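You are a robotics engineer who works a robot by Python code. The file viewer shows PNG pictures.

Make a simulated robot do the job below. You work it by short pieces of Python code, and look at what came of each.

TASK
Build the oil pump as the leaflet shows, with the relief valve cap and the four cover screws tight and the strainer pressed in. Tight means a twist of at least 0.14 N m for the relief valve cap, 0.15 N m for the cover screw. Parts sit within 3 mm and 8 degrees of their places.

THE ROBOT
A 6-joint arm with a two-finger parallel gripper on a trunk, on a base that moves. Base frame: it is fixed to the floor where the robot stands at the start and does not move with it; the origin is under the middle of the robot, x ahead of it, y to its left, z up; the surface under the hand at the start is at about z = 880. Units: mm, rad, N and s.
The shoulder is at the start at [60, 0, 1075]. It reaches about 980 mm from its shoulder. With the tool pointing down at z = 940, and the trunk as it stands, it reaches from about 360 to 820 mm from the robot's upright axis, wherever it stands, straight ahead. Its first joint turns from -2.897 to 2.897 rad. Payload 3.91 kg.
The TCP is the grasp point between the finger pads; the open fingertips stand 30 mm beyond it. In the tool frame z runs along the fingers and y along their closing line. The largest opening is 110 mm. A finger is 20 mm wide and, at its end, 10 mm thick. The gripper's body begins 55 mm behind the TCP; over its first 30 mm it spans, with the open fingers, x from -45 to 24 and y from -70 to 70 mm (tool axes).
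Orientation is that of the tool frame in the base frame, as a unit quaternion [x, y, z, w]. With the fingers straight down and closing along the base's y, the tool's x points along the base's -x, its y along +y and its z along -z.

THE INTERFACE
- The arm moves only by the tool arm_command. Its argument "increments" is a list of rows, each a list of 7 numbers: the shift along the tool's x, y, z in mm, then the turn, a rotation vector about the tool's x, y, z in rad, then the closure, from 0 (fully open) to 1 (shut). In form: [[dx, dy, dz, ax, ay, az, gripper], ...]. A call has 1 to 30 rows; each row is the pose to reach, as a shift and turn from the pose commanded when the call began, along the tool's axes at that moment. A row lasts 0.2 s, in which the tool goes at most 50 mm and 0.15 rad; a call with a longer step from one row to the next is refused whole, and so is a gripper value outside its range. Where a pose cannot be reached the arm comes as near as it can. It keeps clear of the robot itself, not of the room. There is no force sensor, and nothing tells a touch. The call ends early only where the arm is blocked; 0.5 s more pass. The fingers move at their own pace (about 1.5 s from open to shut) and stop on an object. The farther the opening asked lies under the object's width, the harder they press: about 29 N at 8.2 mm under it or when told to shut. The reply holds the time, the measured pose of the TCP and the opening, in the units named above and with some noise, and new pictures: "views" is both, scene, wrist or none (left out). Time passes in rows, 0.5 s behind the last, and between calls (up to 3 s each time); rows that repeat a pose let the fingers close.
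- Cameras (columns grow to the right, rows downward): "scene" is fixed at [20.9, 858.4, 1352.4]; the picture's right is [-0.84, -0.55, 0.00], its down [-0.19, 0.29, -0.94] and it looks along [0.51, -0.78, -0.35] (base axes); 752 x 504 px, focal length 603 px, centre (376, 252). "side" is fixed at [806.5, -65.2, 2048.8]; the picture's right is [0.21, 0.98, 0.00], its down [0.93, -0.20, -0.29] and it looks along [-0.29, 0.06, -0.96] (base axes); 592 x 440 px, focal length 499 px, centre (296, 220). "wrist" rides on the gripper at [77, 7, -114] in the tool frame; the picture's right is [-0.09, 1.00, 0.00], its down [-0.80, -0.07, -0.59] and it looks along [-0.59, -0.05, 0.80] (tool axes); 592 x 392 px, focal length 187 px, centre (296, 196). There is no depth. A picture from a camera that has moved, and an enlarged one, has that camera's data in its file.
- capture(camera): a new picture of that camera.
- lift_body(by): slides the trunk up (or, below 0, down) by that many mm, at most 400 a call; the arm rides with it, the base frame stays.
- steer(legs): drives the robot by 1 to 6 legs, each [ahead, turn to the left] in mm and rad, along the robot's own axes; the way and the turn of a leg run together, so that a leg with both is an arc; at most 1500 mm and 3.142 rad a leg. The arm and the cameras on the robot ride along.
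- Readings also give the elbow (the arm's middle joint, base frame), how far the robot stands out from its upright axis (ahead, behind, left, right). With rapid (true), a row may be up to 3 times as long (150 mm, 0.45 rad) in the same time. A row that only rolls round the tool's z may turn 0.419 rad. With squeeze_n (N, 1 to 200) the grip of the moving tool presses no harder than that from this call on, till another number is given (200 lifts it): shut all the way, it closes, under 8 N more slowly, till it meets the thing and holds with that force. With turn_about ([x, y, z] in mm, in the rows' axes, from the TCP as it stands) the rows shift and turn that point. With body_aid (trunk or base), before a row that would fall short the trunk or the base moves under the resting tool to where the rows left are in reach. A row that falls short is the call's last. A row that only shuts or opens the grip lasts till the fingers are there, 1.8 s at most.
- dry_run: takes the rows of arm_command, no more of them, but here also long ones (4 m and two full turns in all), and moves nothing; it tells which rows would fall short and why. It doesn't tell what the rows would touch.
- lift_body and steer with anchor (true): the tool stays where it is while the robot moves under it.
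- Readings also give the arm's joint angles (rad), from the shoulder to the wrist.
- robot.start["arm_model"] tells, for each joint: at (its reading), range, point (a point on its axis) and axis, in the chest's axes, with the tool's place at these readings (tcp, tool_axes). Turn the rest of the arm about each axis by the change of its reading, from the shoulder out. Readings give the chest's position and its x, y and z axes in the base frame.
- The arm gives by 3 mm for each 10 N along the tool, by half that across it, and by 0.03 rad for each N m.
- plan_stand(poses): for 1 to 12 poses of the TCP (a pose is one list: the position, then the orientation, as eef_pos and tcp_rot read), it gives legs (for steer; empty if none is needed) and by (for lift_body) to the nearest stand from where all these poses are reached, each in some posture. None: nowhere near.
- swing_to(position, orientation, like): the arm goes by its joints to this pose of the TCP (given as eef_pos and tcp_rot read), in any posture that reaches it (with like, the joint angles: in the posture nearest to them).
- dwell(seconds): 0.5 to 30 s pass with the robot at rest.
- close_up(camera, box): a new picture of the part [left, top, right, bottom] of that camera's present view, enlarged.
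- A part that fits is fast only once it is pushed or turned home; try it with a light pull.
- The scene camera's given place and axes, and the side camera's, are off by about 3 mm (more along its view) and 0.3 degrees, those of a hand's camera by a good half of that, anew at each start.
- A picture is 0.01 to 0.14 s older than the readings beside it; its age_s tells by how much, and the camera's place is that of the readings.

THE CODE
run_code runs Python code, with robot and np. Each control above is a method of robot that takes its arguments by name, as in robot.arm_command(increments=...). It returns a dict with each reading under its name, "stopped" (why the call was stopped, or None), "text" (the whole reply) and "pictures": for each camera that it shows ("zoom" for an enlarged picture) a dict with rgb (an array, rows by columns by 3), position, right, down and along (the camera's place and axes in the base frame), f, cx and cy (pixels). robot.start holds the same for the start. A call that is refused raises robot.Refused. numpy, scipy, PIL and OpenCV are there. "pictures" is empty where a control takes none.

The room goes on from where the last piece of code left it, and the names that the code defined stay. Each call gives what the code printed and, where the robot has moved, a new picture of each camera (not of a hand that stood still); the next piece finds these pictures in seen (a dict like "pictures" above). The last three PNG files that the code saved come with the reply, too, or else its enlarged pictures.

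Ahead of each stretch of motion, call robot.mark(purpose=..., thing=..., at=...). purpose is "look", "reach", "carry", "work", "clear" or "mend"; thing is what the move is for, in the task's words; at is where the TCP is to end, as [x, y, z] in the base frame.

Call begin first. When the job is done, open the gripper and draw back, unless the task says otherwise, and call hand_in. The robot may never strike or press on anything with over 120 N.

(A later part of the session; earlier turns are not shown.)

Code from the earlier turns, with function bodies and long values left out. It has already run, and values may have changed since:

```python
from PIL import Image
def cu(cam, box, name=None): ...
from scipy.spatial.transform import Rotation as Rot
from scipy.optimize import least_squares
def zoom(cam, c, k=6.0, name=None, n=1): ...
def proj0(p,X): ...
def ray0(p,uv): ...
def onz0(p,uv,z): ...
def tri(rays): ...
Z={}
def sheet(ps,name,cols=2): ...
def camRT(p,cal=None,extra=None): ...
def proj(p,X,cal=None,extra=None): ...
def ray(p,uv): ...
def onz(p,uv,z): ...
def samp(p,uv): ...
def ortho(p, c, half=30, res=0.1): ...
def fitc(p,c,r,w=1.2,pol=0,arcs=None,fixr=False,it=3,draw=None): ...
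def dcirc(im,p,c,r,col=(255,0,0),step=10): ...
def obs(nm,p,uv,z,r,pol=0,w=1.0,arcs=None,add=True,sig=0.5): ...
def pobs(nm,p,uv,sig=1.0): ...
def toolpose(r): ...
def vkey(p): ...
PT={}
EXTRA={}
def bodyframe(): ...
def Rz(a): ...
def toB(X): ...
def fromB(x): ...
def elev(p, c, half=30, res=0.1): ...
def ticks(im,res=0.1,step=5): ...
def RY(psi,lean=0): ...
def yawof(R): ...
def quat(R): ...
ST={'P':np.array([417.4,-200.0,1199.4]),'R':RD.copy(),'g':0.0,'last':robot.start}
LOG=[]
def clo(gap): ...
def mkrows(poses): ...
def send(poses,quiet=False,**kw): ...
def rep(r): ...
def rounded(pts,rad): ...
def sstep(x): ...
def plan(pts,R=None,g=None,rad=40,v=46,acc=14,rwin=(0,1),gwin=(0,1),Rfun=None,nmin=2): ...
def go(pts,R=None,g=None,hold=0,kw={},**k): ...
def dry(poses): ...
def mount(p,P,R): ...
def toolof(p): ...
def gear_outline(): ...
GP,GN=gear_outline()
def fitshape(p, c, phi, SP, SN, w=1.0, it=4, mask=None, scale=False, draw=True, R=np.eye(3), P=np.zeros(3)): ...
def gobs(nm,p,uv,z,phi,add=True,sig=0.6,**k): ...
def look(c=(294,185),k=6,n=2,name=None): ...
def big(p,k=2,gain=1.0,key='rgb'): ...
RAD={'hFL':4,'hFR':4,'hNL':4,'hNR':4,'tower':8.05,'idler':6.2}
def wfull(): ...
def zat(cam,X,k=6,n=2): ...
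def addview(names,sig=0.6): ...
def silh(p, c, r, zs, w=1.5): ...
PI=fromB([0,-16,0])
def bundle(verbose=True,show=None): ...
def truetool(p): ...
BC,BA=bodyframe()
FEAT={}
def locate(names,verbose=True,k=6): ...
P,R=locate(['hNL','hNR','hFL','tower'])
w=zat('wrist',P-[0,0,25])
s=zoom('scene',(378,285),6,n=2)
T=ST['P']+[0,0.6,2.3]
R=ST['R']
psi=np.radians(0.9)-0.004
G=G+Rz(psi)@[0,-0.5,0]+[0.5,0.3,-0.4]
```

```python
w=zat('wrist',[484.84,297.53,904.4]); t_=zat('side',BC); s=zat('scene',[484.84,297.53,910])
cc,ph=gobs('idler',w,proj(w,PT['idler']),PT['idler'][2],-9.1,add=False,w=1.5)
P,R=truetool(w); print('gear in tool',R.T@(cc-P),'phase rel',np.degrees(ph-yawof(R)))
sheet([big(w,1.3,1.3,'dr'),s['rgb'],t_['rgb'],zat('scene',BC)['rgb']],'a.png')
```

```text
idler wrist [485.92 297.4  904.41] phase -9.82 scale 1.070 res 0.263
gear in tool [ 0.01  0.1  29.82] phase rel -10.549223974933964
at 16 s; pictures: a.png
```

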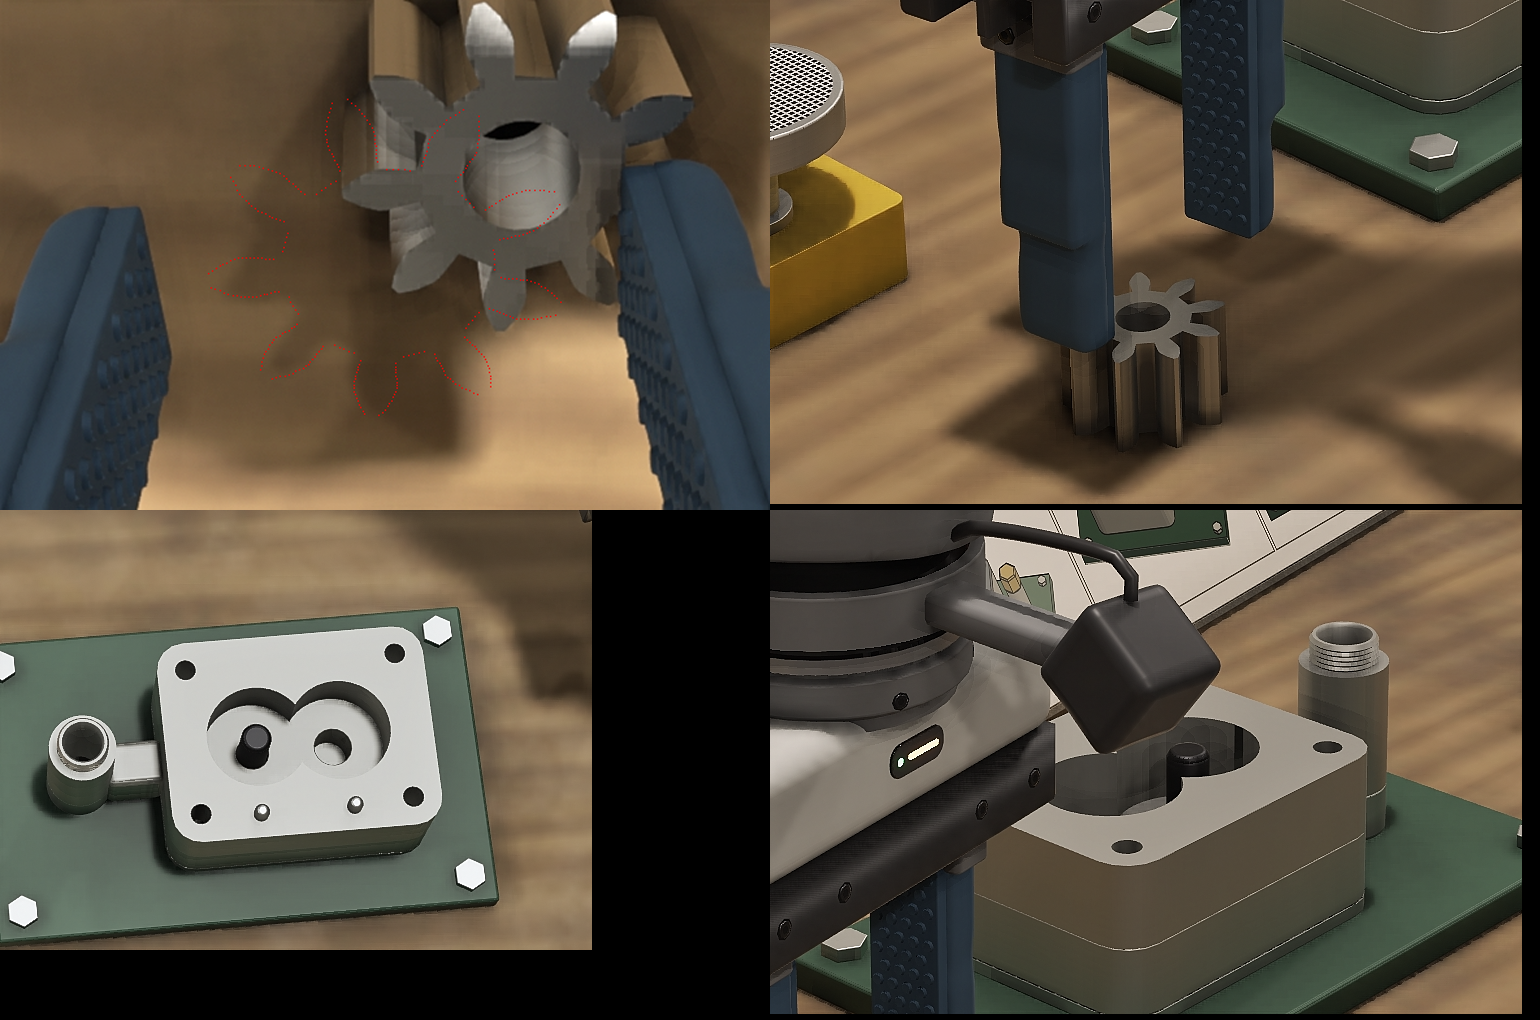

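```python
w['dr']=w['rgb'].copy()
cc,rr,res=fitc(w,onz(w,(401,135),904.4),6.2,1.0,0); print(cc,rr,res)
robot.mark(purpose='mend',thing='idler gear',at=[float(cc[0]),float(cc[1]),945])
P=ST['P'].copy()
poses=plan([[P[0],P[1],945]],acc=6); poses+=[poses[-1]]
r=send(poses)
```

```text
[476.19 312.34 904.4 ] 6.245287822255886 0.02410798738274389
t 16.8 P [485.2 296.4 943.8] err [-0.15 -0.93 -1.2 ] rot err mrad [ 4.    0.02 -1.71] gap 50.4 J7 0.593 chest z 1075.1
at 17 s; pictures: scene, wrist, side
```

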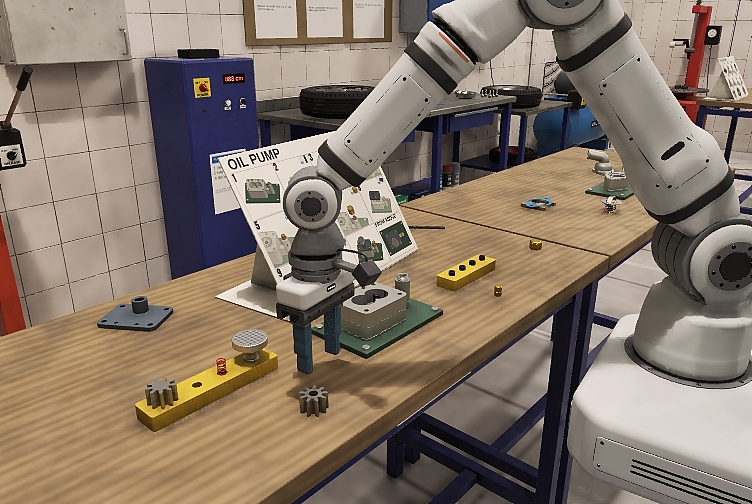

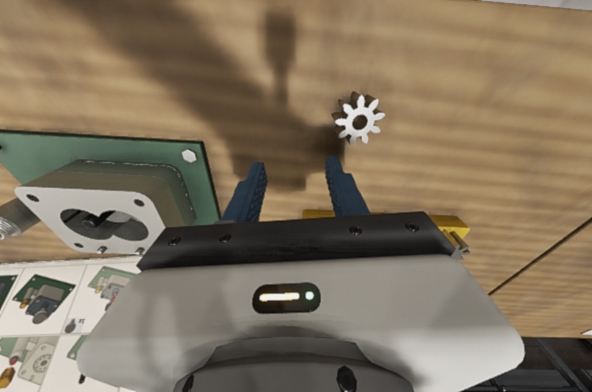

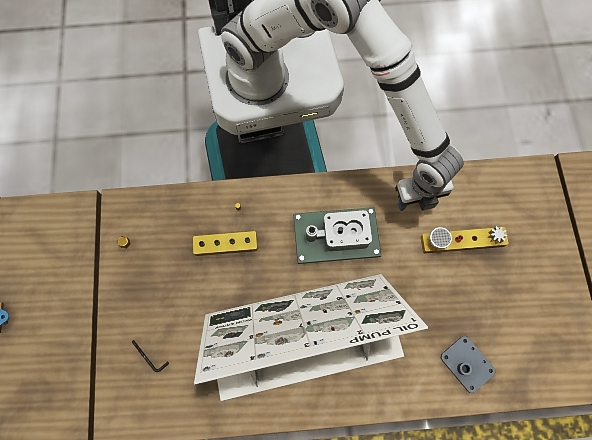

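```python
P,R=locate(['hNL','hNR','hFL'])
w=zat('wrist',cc); s=zat('scene',cc)
c1,rr,res=fitc(w,cc,6.2,2.0,0); print(c1,rr,res)
def gphase(p,c):
    best=[]
    for ph in np.radians(np.arange(-20,20,1.)):
        A_=GP@Rz(ph)[:2,:2].T+c[:2]; N=GN@Rz(ph)[:2,:2].T
        z=np.full((len(A_),1),c[2])
        v1=samp(p,proj(p,np.hstack([A_+.3*N,z]))); v2=samp(p,proj(p,np.hstack([A_-.3*N,z])))
        best.append((np.minimum(np.linalg.norm(v1-v2,axis=1),40).mean(),np.degrees(ph)))
    return max(best)[1]
ph0=gphase(w,c1); print(ph0)
cc,ph=gobs('idler',w,proj(w,c1),904.4,ph0,add=False,w=0.7)
sheet([big(w,1.3,1.3,'dr'),s['rgb']],'a.png')
```

```text
hFL bad fit 4.097876846234411 0.24396668167172852
tool [484.56 295.93 944.39] body [-53.58 166.37   5.52] err [-0.79 -1.4  -0.61] rot [3.63 1.23 0.59] px res 0.12267042063112399 extra [-0.38 -0.53  0.6 ]
[477.45 311.32 904.4 ] 5.8352066207261535 0.44739620751214737
12.000000000000002
idler wrist [477.67 311.49 904.4 ] phase 12.90 scale 1.004 res 0.242
at 17 s; pictures: a.png
```

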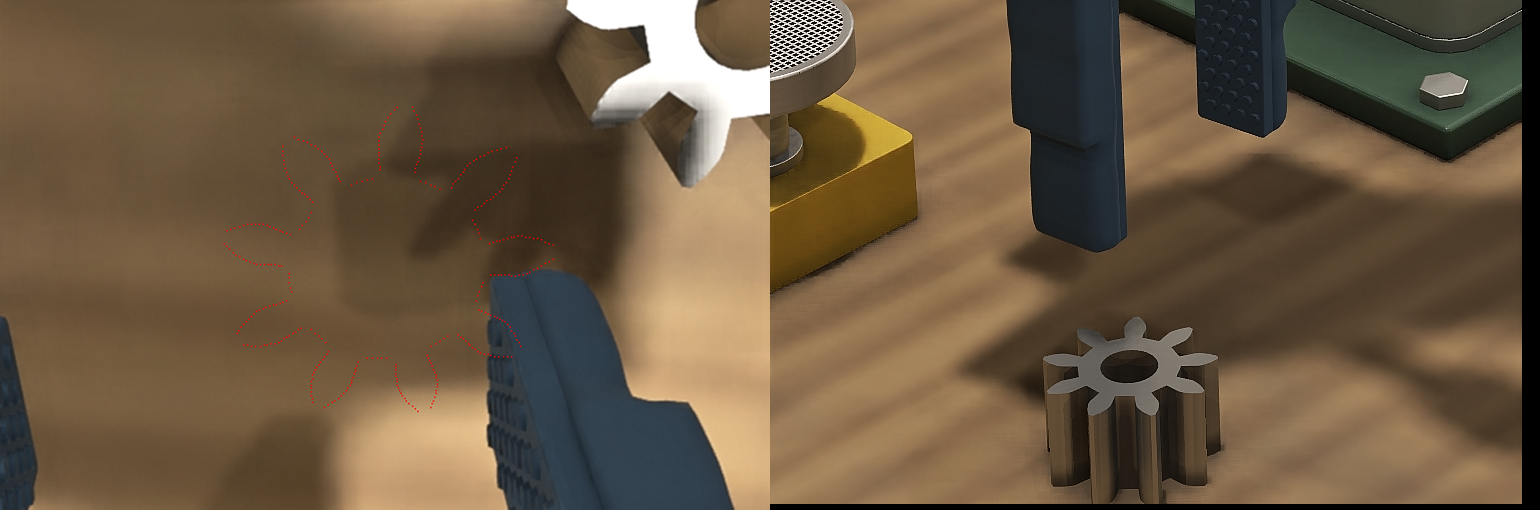

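```python
c0=onz(s,(360,366),904.4); print(c0)
for cam in('scene','side','wrist'):
    p=zat(cam,c0); c1,rr,res=fitc(p,c0,6.2,1.5,0); ph0=gphase(p,c1)
    cc,ph=gobs('idler',p,proj(p,c1),904.4,ph0,add=False,w=0.7); Z['tmp',cam]=p
sheet([Z['tmp',k]['dr'] for k in('scene','side','wrist')],'a.png')
f=robot.capture(camera='scene')['pictures']['scene']['rgb']; Image.fromarray(f).save('b.png')
print(LOG[-1][2]); print(LOG[-2][2]['t'],LOG[-3][2]['t'])
```

```text
[451.77 349.31 904.4 ]
idler scene [452.   349.44 904.4 ] phase -15.97 scale 1.011 res 0.059
idler side [451.58 349.51 904.4 ] phase -18.24 scale 0.974 res 0.271
idler wrist [451.82 349.56 904.4 ] phase -15.99 scale 1.015 res 0.060
{'stopped': None, 'text': "t: 16.8\neef_pos: [485.2, 296.4, 943.8]\ntcp_rot: [-0.005, 1.0, 0.002, 0.0]\nfinger_gap: 50.4\njoint angles: [-0.607, 0.548, 0.0, 1.854, 0.003, 0.738, 0.593]\nelbow: [258.5, 139.0, 1395.0]\njoints allow a turn about the tool's z of: [2.269, -3.491]\ntrunk travel left (down, up): [-500.0, 110.0]\nrobot x, y, heading: [-1.2, -3.5, -0.006]\nstands out: [546.0, 260.0, 353.0, 263.0]\nchest position: [1.7, -0.4, 1075.1]\nchest axes: [[1.0, 0.0, -0.0002], [0.0, 1.0, -0.0001], [0.0002, 0.0001, 1.0]]", 't': 16.8, 'eef_pos': [485.2, 296.4, 943.8], 'tcp_rot': [-0.005, 1.0, 0.002, 0.0], 'finger_gap': 50.4, 'joint angles': [-0.607, 0.548, 0.0, 1.854, 0.003, 0.738, 0.593], 'elbow': [258.5, 139.0, 1395.0], "joints allow a turn about the tool's z of": [2.269, -3.491], 'trunk travel left (down, up)': [-500.0, 110.0], 'robot x, y, heading': [-1.2, -3.5, -0.006], 'stands out': [546.0, 260.0, 353.0, 263.0], 'chest position': [1.7, -0.4, 1075.1], 'chest axes': [[1.0, 0.0, -0.0002], [0.0, 1.0, -0.0001], [0.0002, 0.0001, 1.0]]}
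15.7 13.4
at 17 s; pictures: a.png, b.png
```

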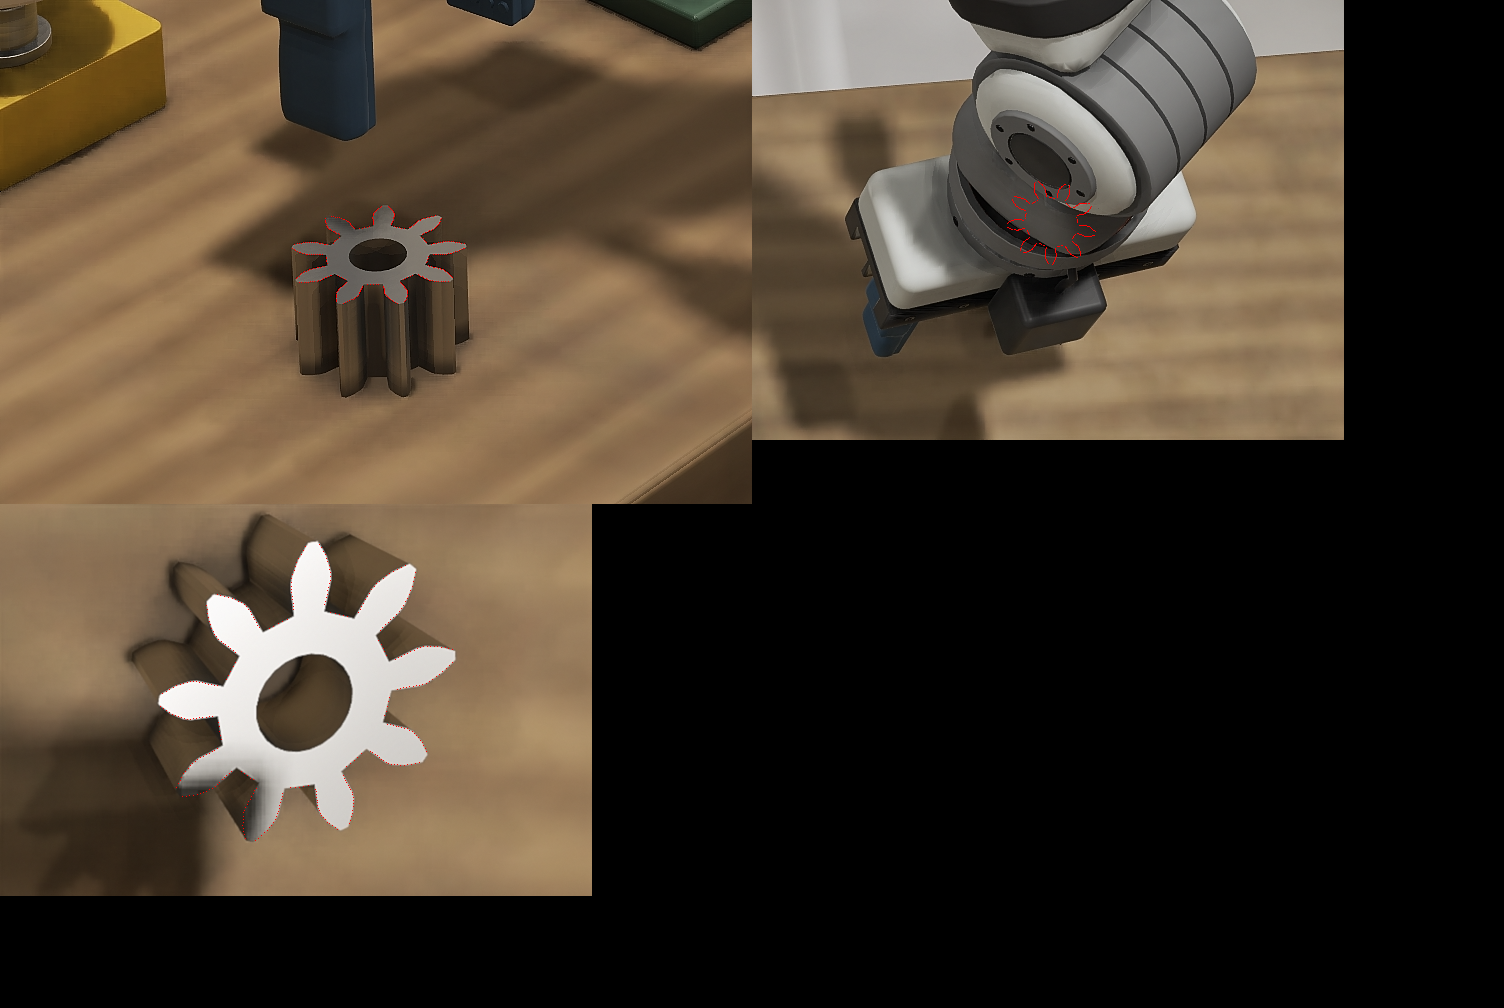

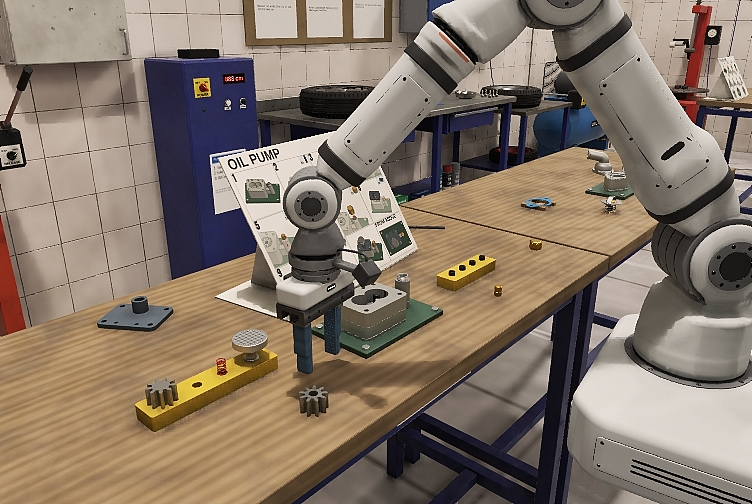

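```python
PT['idler2']=np.array([451.85,349.5,904.4]); RAD['idler2']=6.25
psi=np.radians(-6.0)-0.002
G=np.array([451.85,349.5,926.2])+Rz(psi)@[0,-0.5,0]+[0.6,0.8,0]
robot.mark(purpose='reach',thing='idler gear',at=G.tolist())
P=ST['P']
r=go([(P+[G[0],G[1],942])/2+[0,0,6],[G[0],G[1],942]],R=RY(psi),rad=25,acc=8)
def gearcheck(c,ph_deg,nm='gear',cams=('wrist','scene')):
    out=[]
    for cam in cams:
        p=zat(cam,c); cc,ph=gobs(nm,p,proj(p,c),c[2],ph_deg,add=False,w=1.6); out.append((p,cc,ph))
    p,cc,ph=out[0]; P,R=truetool(p); print('tool',P,'gear in tool',R.T@(cc-P),'phase rel',np.degrees(ph-yawof(R)))
    sheet([big(o_[0],1.3 if o_[0]['cam']=='wrist' else 1,1.2,'dr') for o_ in out],'a.png'); return out
```

```text
t 18.3 P [452.1 347.8 940.3] err [-0.3 -2.  -1.7] rot err mrad [-2.1  -1.89  2.71] gap 50.4 J7 0.834 chest z 1075.1
at 18 s; pictures: scene, wrist, side
```

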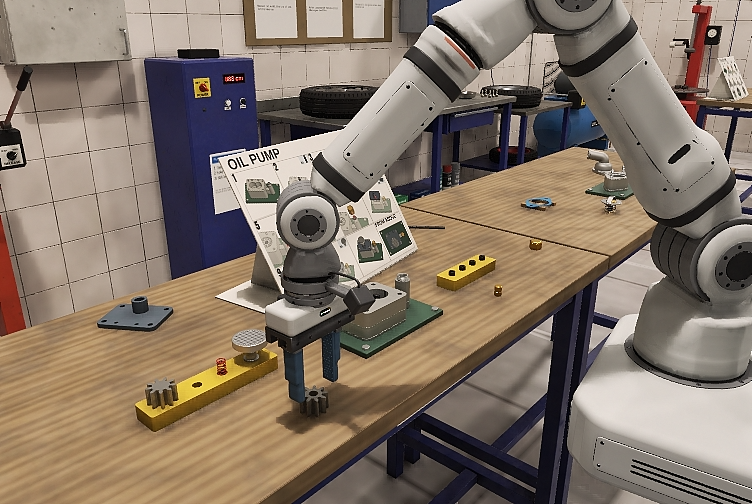

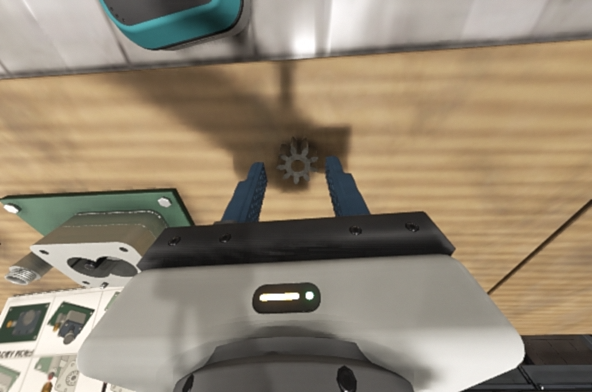

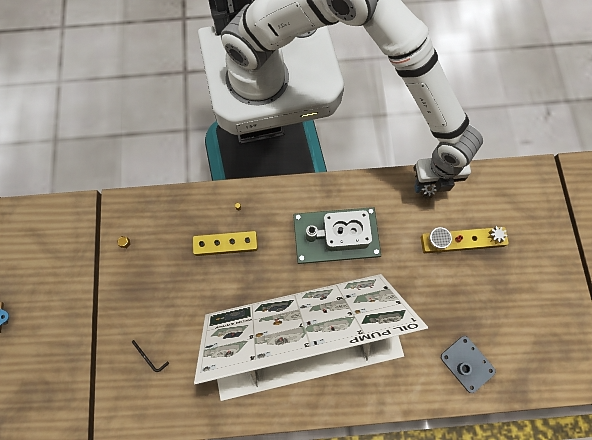

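```python
P,R=locate(['hNL','hNR','hFL'])
o=gearcheck(PT['idler2'],-16)
```

```text
hFL bad fit 4.073487026988736 0.2574030222282979
tool [451.89 347.26 940.56] body [-92.9  212.81   1.7 ] err [-0.5  -2.54 -1.44] rot [-2.99 -2.66  3.17] px res 0.10977390468701742 extra [-0.8  -0.28  0.72]
gear wrist [452.04 349.16 904.4 ] phase -15.98 scale 1.009 res 0.033
gear scene [451.99 349.44 904.4 ] phase -16.00 scale 1.009 res 0.059
tool [451.89 347.26 940.56] gear in tool [ 0.15  2.   36.16] phase rel -10.051231015303088
at 18 s; pictures: a.png
```

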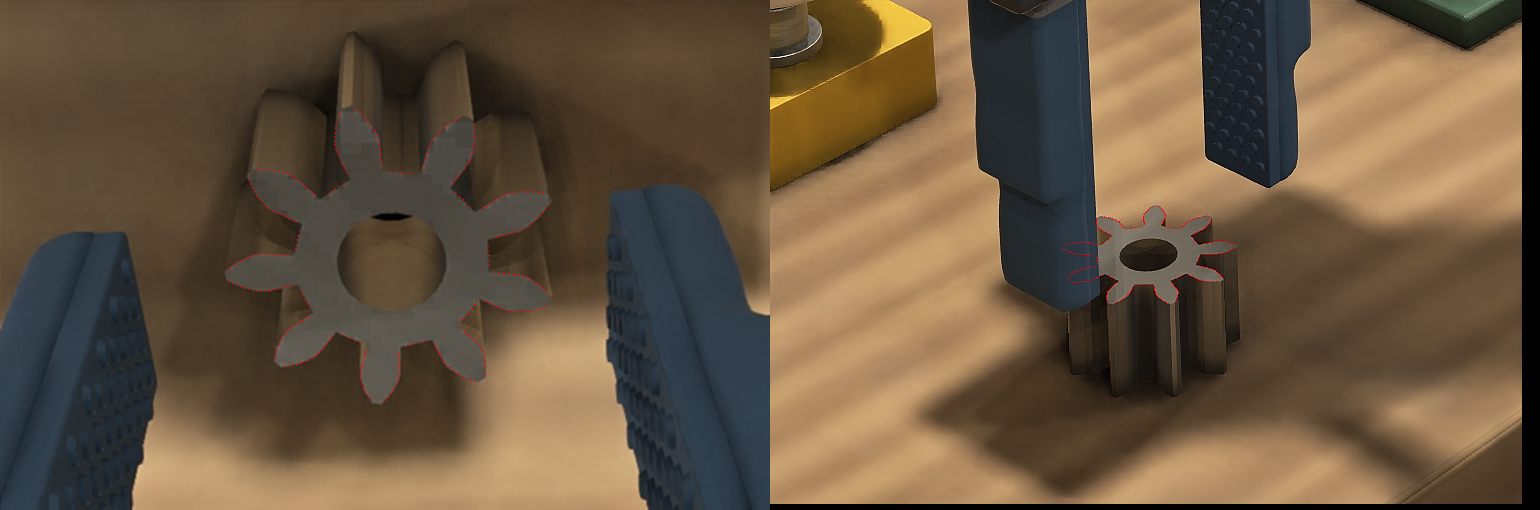

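```python
T=ST['P']+ST['R']@np.array([0.15,1.5,14.6])
poses=plan([T+[0,0,9],T],rad=4,acc=5)
poses+=[(T,ST['R'],ST['g']),(T,ST['R'],1.0),(T,ST['R'],1.0)]
r=send(poses)
```

```text
t 20.3 P [452.9 350.9 924.9] err [ 0.49 -0.41 -2.5 ] rot err mrad [-2.1  -1.89  2.71] gap 36.9 J7 0.834 chest z 1075.2
at 20 s; pictures: scene, wrist, side
```

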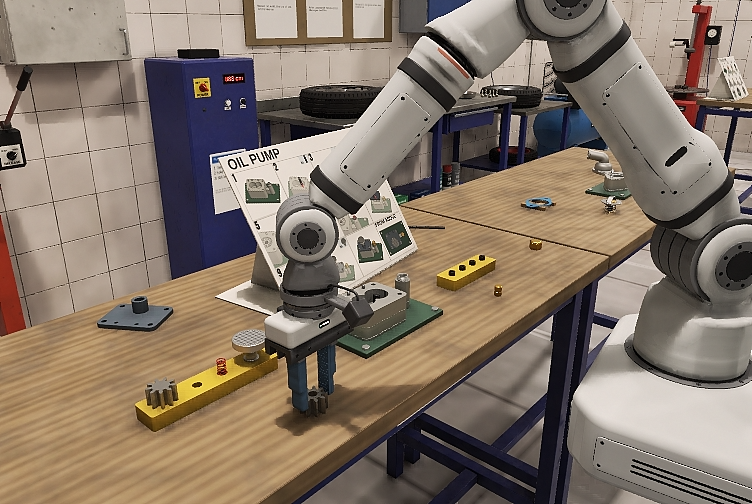

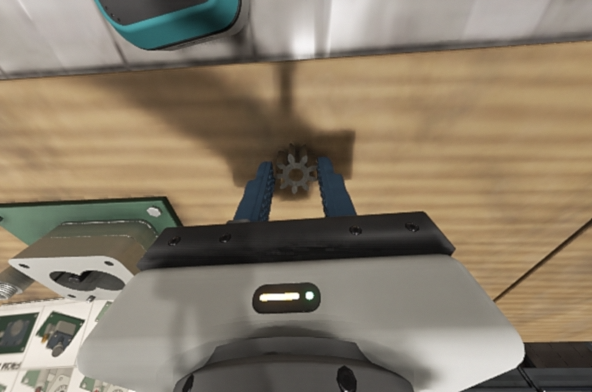

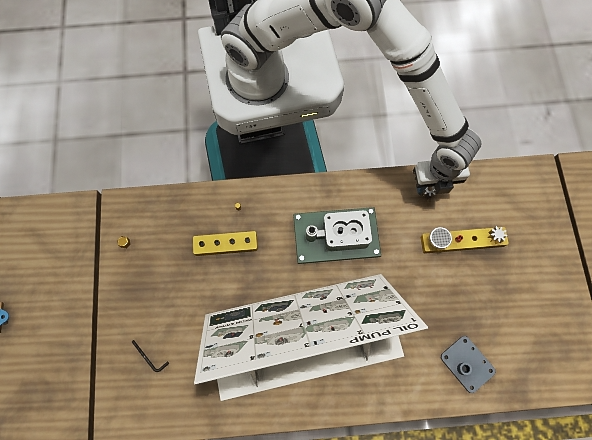

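```python
P,R=locate(['hNL','hNR'])
o=gearcheck(PT['idler2'],-16)
```

```text
tool [451.78 349.92 925.99] body [-93.36 215.43 -12.87] err [-0.62 -1.39 -1.41] rot [-1.27  0.07  3.6 ] px res 0.10788737890902667 extra [ 0.1  -0.84  0.98]
gear wrist [452.29 350.29 904.4 ] phase -16.06 scale 1.010 res 0.056
gear scene [452.24 350.36 904.4 ] phase -15.99 scale 1.009 res 0.087
tool [451.78 349.92 925.99] gear in tool [-0.47  0.44 21.59] phase rel -10.149963211571052
at 20 s; pictures: a.png
```

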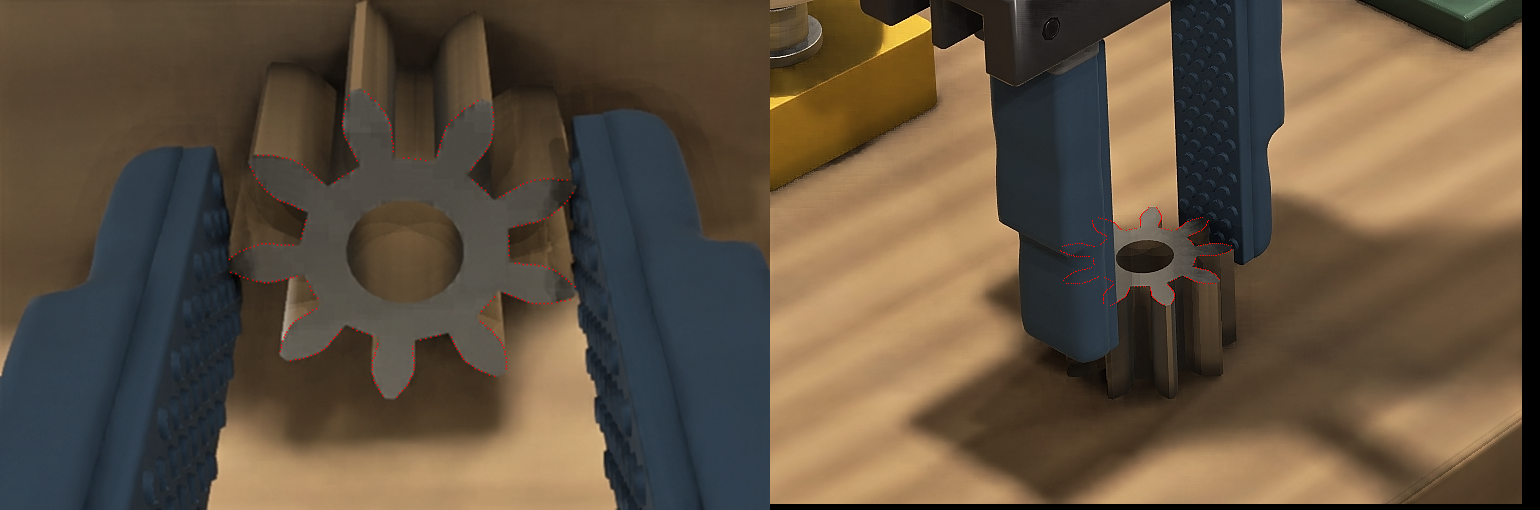

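```python
PI=fromB([0,-16,0]); PD=fromB([0,16,0])
R=RY(BA-0.002)
T=PI+[0,0,49]-R@np.array([-0.47,0.44,0])+[0.6,0.3,0.8]
robot.mark(purpose='carry',thing='idler gear',at=[float(T[0]),float(T[1]),969])
P=ST['P'].copy()
r=go([[P[0],P[1],1015],[T[0],T[1],1015],T],R=R,rad=[50,22],acc=8,v=40,hold=1)
```

```text
t 23.5 P [513.6 109.  987.3] err [ 0.58  1.09 -1.37] rot err mrad [-1.72  4.13 -0.23] gap 36.9 J7 0.374 chest z 1075.1
at 23 s; pictures: scene, wrist, side
```

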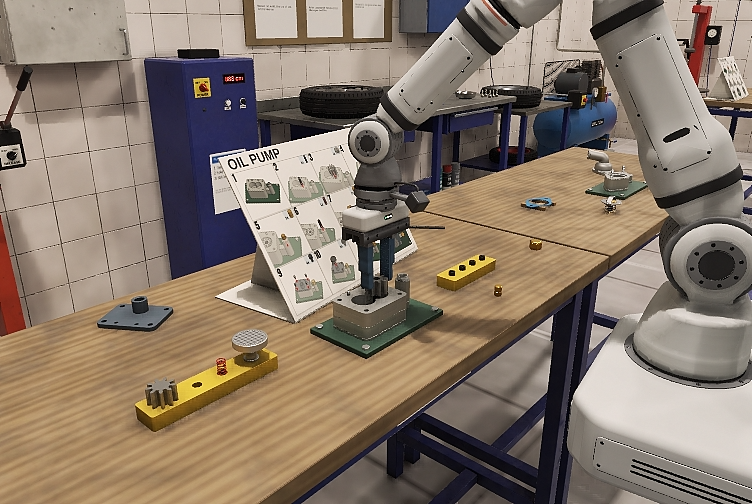

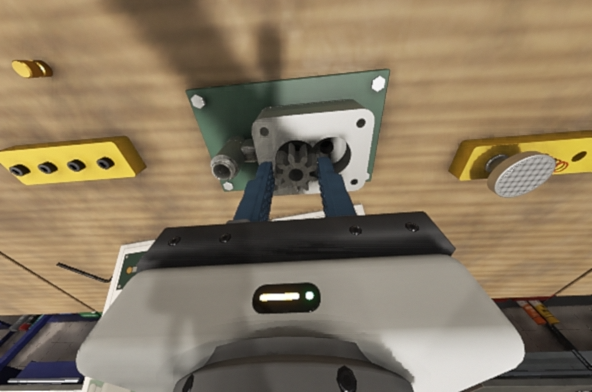

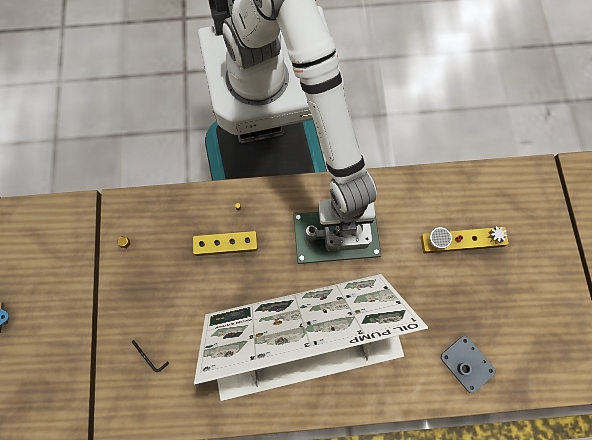

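```python
P,R=locate(['hNL','hNR','hFL','tower'])
def gearhang(cin,nm='gear'):
    P,R=ST['Pt'],ST['Rt']; c=P+R@np.array(cin); out=[]
    for cam in('wrist','scene'):
        p=zat(cam,c-[0,0,5]); cc,ph,sc,res=fitshape(p,c,yawof(R)-np.radians(10),GP*1.009,GN,w=1.0,scale=(cam=='wrist')); out.append((p,cc,ph))
        print(cam,'body',toB(cc),'phase(body) %.2f scale %.4f res %.3f'%(np.degrees(ph-BA),sc,res),'in tool',R.T@(cc-P))
    X,e=tri([ray(o_[0],proj(o_[0],o_[1])) for o_ in out]); print('tri',toB(X),e)
    return out,X
o,X=gearhang([-0.47,0.44,21.6])
sheet([big(o[0][0],1.3,1.4,'dr'),o[1][0]['dr']],'a.png')
Image.fromarray(elev(o[1][0],X-[0,0,14],30,0.06)).save('b.png')
```

```text
tool [512.96 107.55 987.63] body [  0.07 -16.43  48.76] err [-0.06 -0.36 -1.04] rot [-1.73  5.1   1.41] px res 0.19272582020363416 extra [-0.81 -0.04  1.08]
wrist body [  0.43 -16.    27.16] phase(body) -10.09 scale 0.9984 res 0.059 in tool [-0.47  0.47 21.6 ]
scene body [  0.51 -16.07  27.16] phase(body) -10.04 scale 1.0000 res 0.148 in tool [-0.54  0.41 21.6 ]
tri [  0.42 -16.    27.2 ] [0.014137052834423361, 0.014137052834424934]
at 23 s; pictures: a.png, b.png
```

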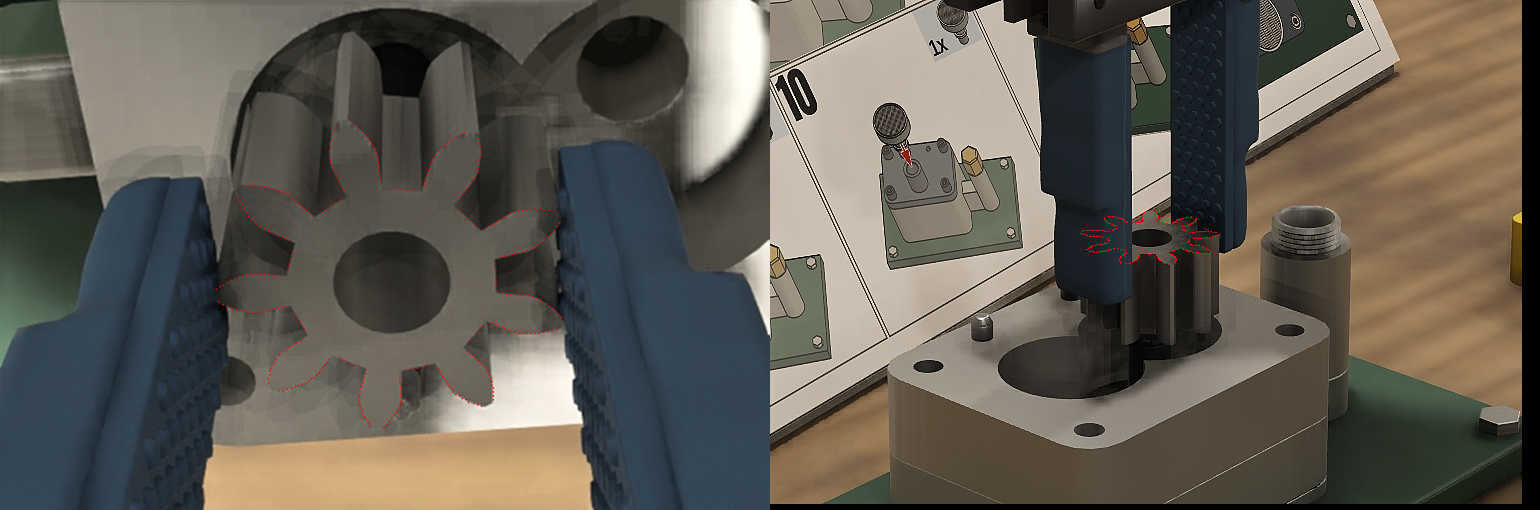

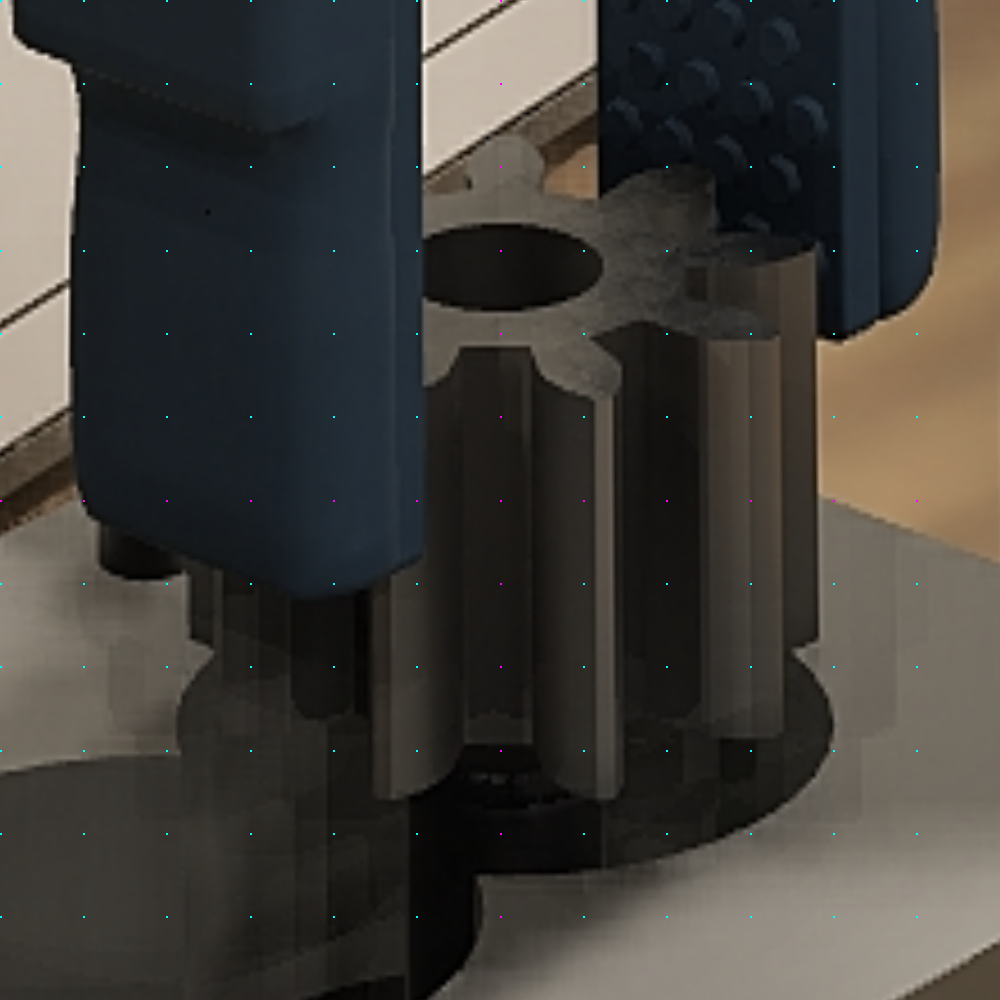

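```python
T=ST['P']+Rz(BA)@[-0.28,0.04,-7.5]
r=go([T+[0,0,6],T],rad=1,v=2.5,acc=2)
```

```text
t 24.9 P [514.3 108.  978.6] err [ 1.55  0.01 -2.57] rot err mrad [-1.72  4.13 -0.23] gap 36.9 J7 0.374 chest z 1075.1
at 25 s; pictures: scene, wrist, side
```

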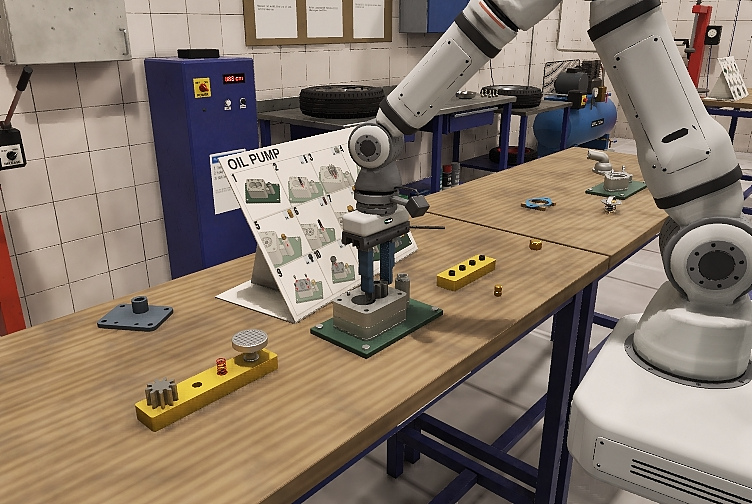

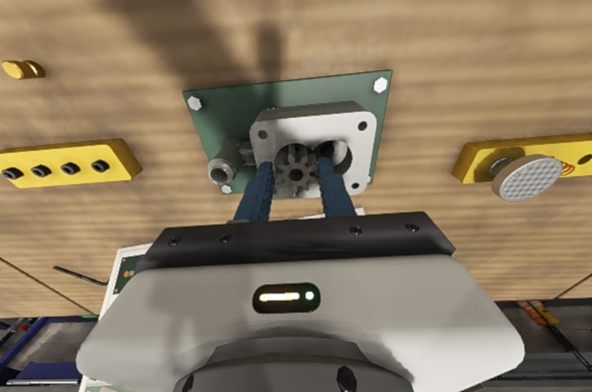

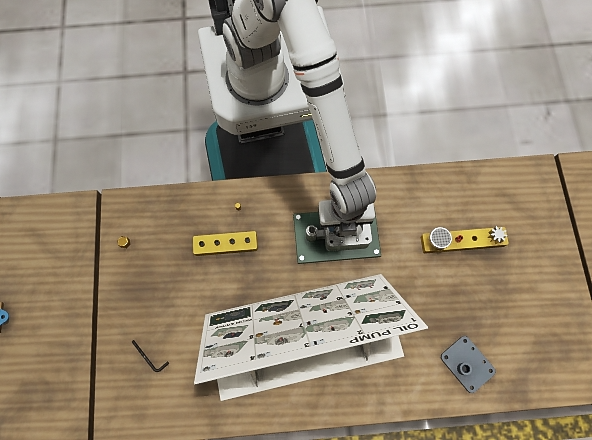

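```python
P,R=locate(['hNL','hNR','hFL','tower'])
o,X=gearhang([-0.47,0.44,21.6])
sheet([big(o[0][0],1.3,1.4,'dr'),o[1][0]['dr']],'a.png')
```

```text
tool [512.57 108.06 981.03] body [ -0.39 -15.98  42.16] err [-0.18  0.07 -0.14] rot [-1.82  4.35  0.99] px res 0.18437769741234433 extra [ 1.01 -0.29  1.52]
wrist body [  0.   -15.56  20.56] phase(body) -10.11 scale 0.9991 res 0.059 in tool [-0.48  0.47 21.6 ]
scene body [  0.   -15.65  20.56] phase(body) -10.08 scale 1.0000 res 0.172 in tool [-0.48  0.38 21.6 ]
tri [ -0.04 -15.57  20.6 ] [0.019405196921147495, 0.019405196921328912]
at 25 s; pictures: a.png
```

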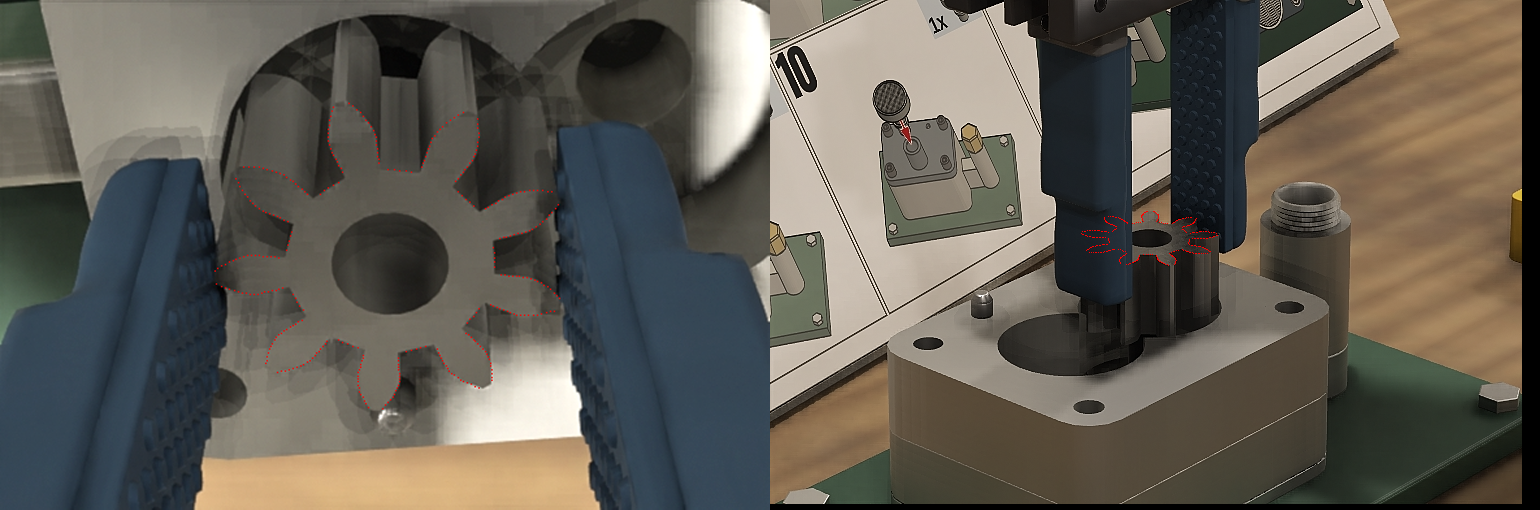

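```python
T=ST['P']+[0,0,-11.0]
r=go([T],v=3,acc=2)
```

```text
t 26.3 P [515.2 107.6 969.2] err [ 2.45 -0.39 -0.97] rot err mrad [-3.71  4.26  1.77] gap 36.9 J7 0.372 chest z 1075.1
at 26 s; pictures: scene, wrist, side
```

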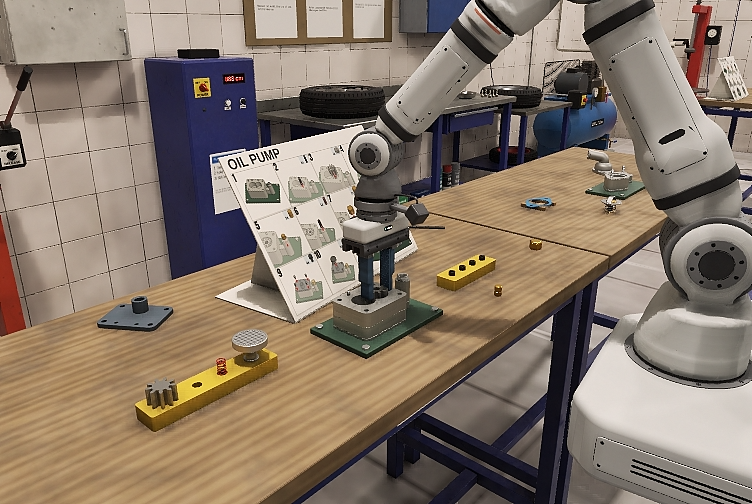

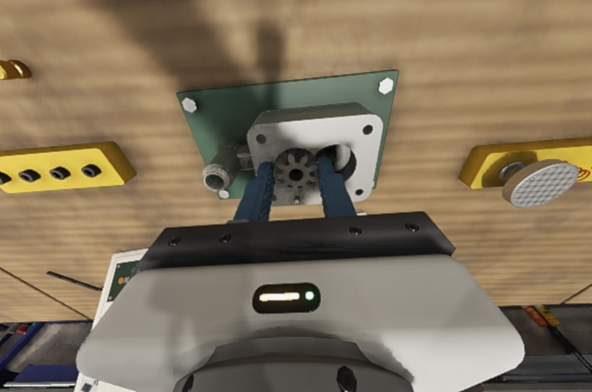

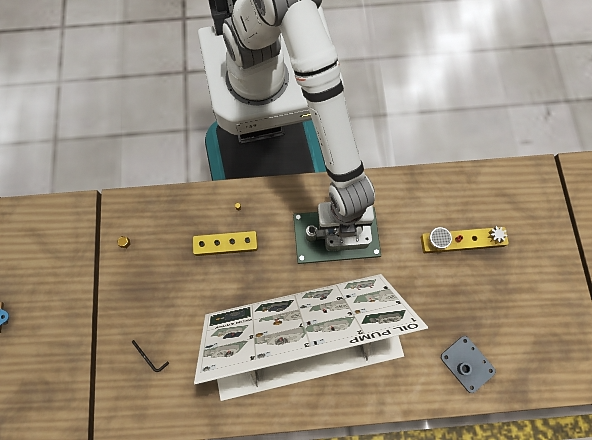

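```python
P,R=locate(['hNL','hNR','hFL','tower'])
o,X=gearhang([-0.47,0.44,21.6])
sheet([big(o[0][0],1.3,1.4,'dr'),o[1][0]['dr']],'a.png')
```

```text
tool [512.96 107.45 969.41] body [  0.08 -16.53  30.54] err [ 0.21 -0.54 -0.76] rot [-2.68  5.07  0.94] px res 0.1533394547755904 extra [ 0.59 -0.3   1.14]
wrist body [  0.47 -16.15   8.94] phase(body) -10.13 scale 0.9993 res 0.059 in tool [-0.49  0.46 21.6 ]
scene body [  0.51 -16.2    8.94] phase(body) -10.12 scale 1.0000 res 0.177 in tool [-0.53  0.4  21.6 ]
tri [  0.45 -16.14   8.97] [0.004633564069121808, 0.004633564069392336]
at 26 s; pictures: a.png
```

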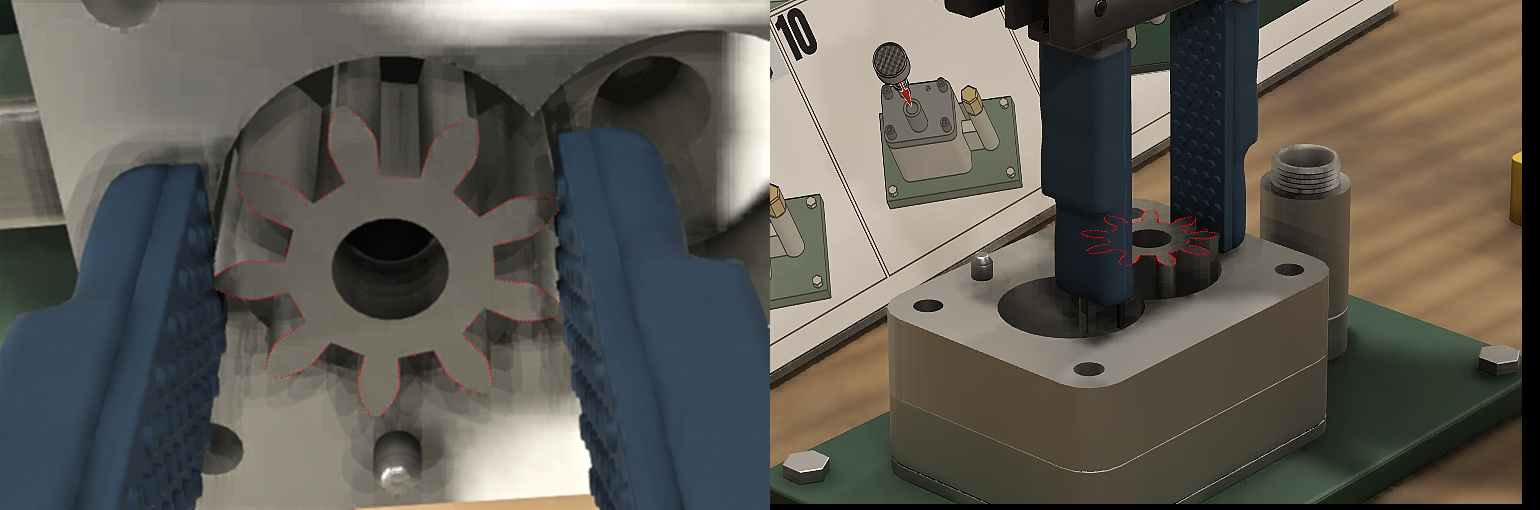

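```python
robot.mark(purpose='clear',thing='idler gear',at=(ST['P']+[0,0,15]).tolist())
P=ST['P'].copy(); R=ST['R']
r=send([(P,R,clo(42)),(P,R,clo(50)),(P+[0,0,4],R,clo(50)),(P+[0,0,11],R,clo(50)),(P+[0,0,15],R,clo(50))])
```

```text
t 28.2 P [513.2 108.9 984.4] err [ 0.45  0.91 -0.77] rot err mrad [0.   0.   1.77] gap 49.5 J7 0.372 chest z 1075.1
at 28 s; pictures: scene, wrist, side
```

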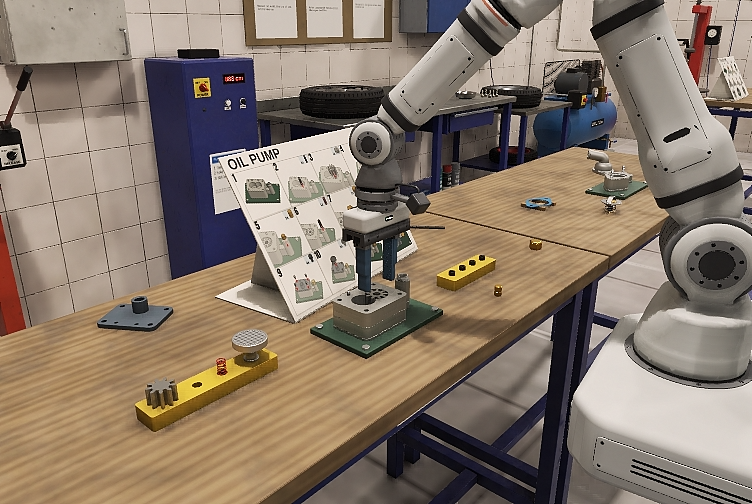

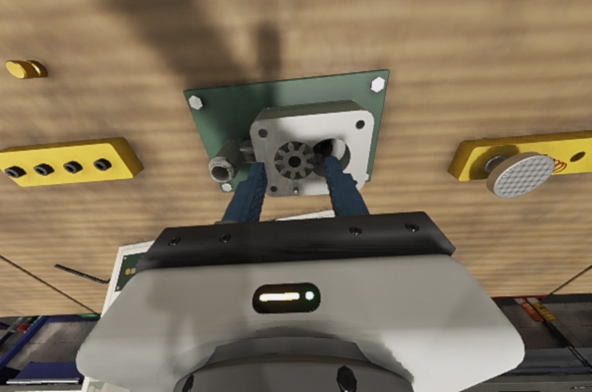

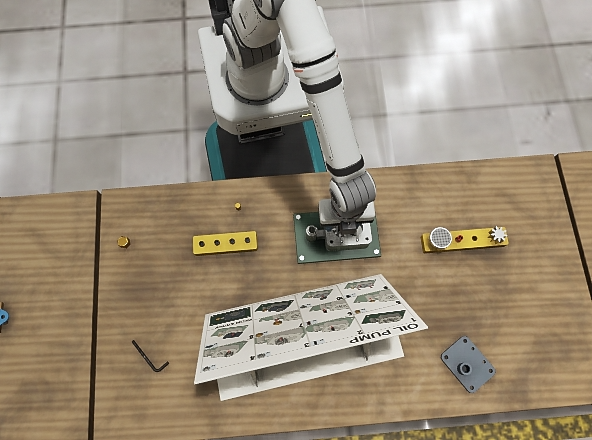

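```python
P,R=locate(['hNL','hNR','hFL','tower'])
c=PI-[0,0,0.4]; out=[]
for cam in('wrist','scene'):
    p=zat(cam,c); cc,ph,sc,res=fitshape(p,c,BA-np.radians(10),GP*1.009,GN,w=1.0); out.append((p,cc,ph)); print(cam,toB(cc),np.degrees(ph-BA),res)
X,e=tri([ray(o_[0],proj(o_[0],o_[1])) for o_ in out]); print('tri',toB(X),e)
p=zat('scene',PT['drive']); gobs('drive',p,proj(p,PT['drive']),PT['drive'][2],-17.85,add=False)
sheet([big(out[0][0],1.3,1.2,'dr'),out[1][0]['dr']],'a.png')
```

```text
hFL bad fit 3.9997329961176806 0.12862125900225374
tool [512.24 108.44 985.8 ] body [ -0.77 -15.64  46.93] err [-0.51  0.45  0.63] rot [ 1.45 -0.25  1.17] px res 0.20010809849696898 extra [0.55 0.   0.1 ]
wrist [  0.22 -16.48  -0.4 ] -12.55595542959908 0.05867639452614131
scene [  0.23 -16.48  -0.4 ] -12.539531769204482 0.060815909451596796
tri [  0.22 -16.48  -0.4 ] [0.006627969383798565, 0.006627969383834149]
drive scene [602.43 466.81 926.16] phase -17.73 scale 1.009 res 0.059
at 28 s; pictures: a.png
```

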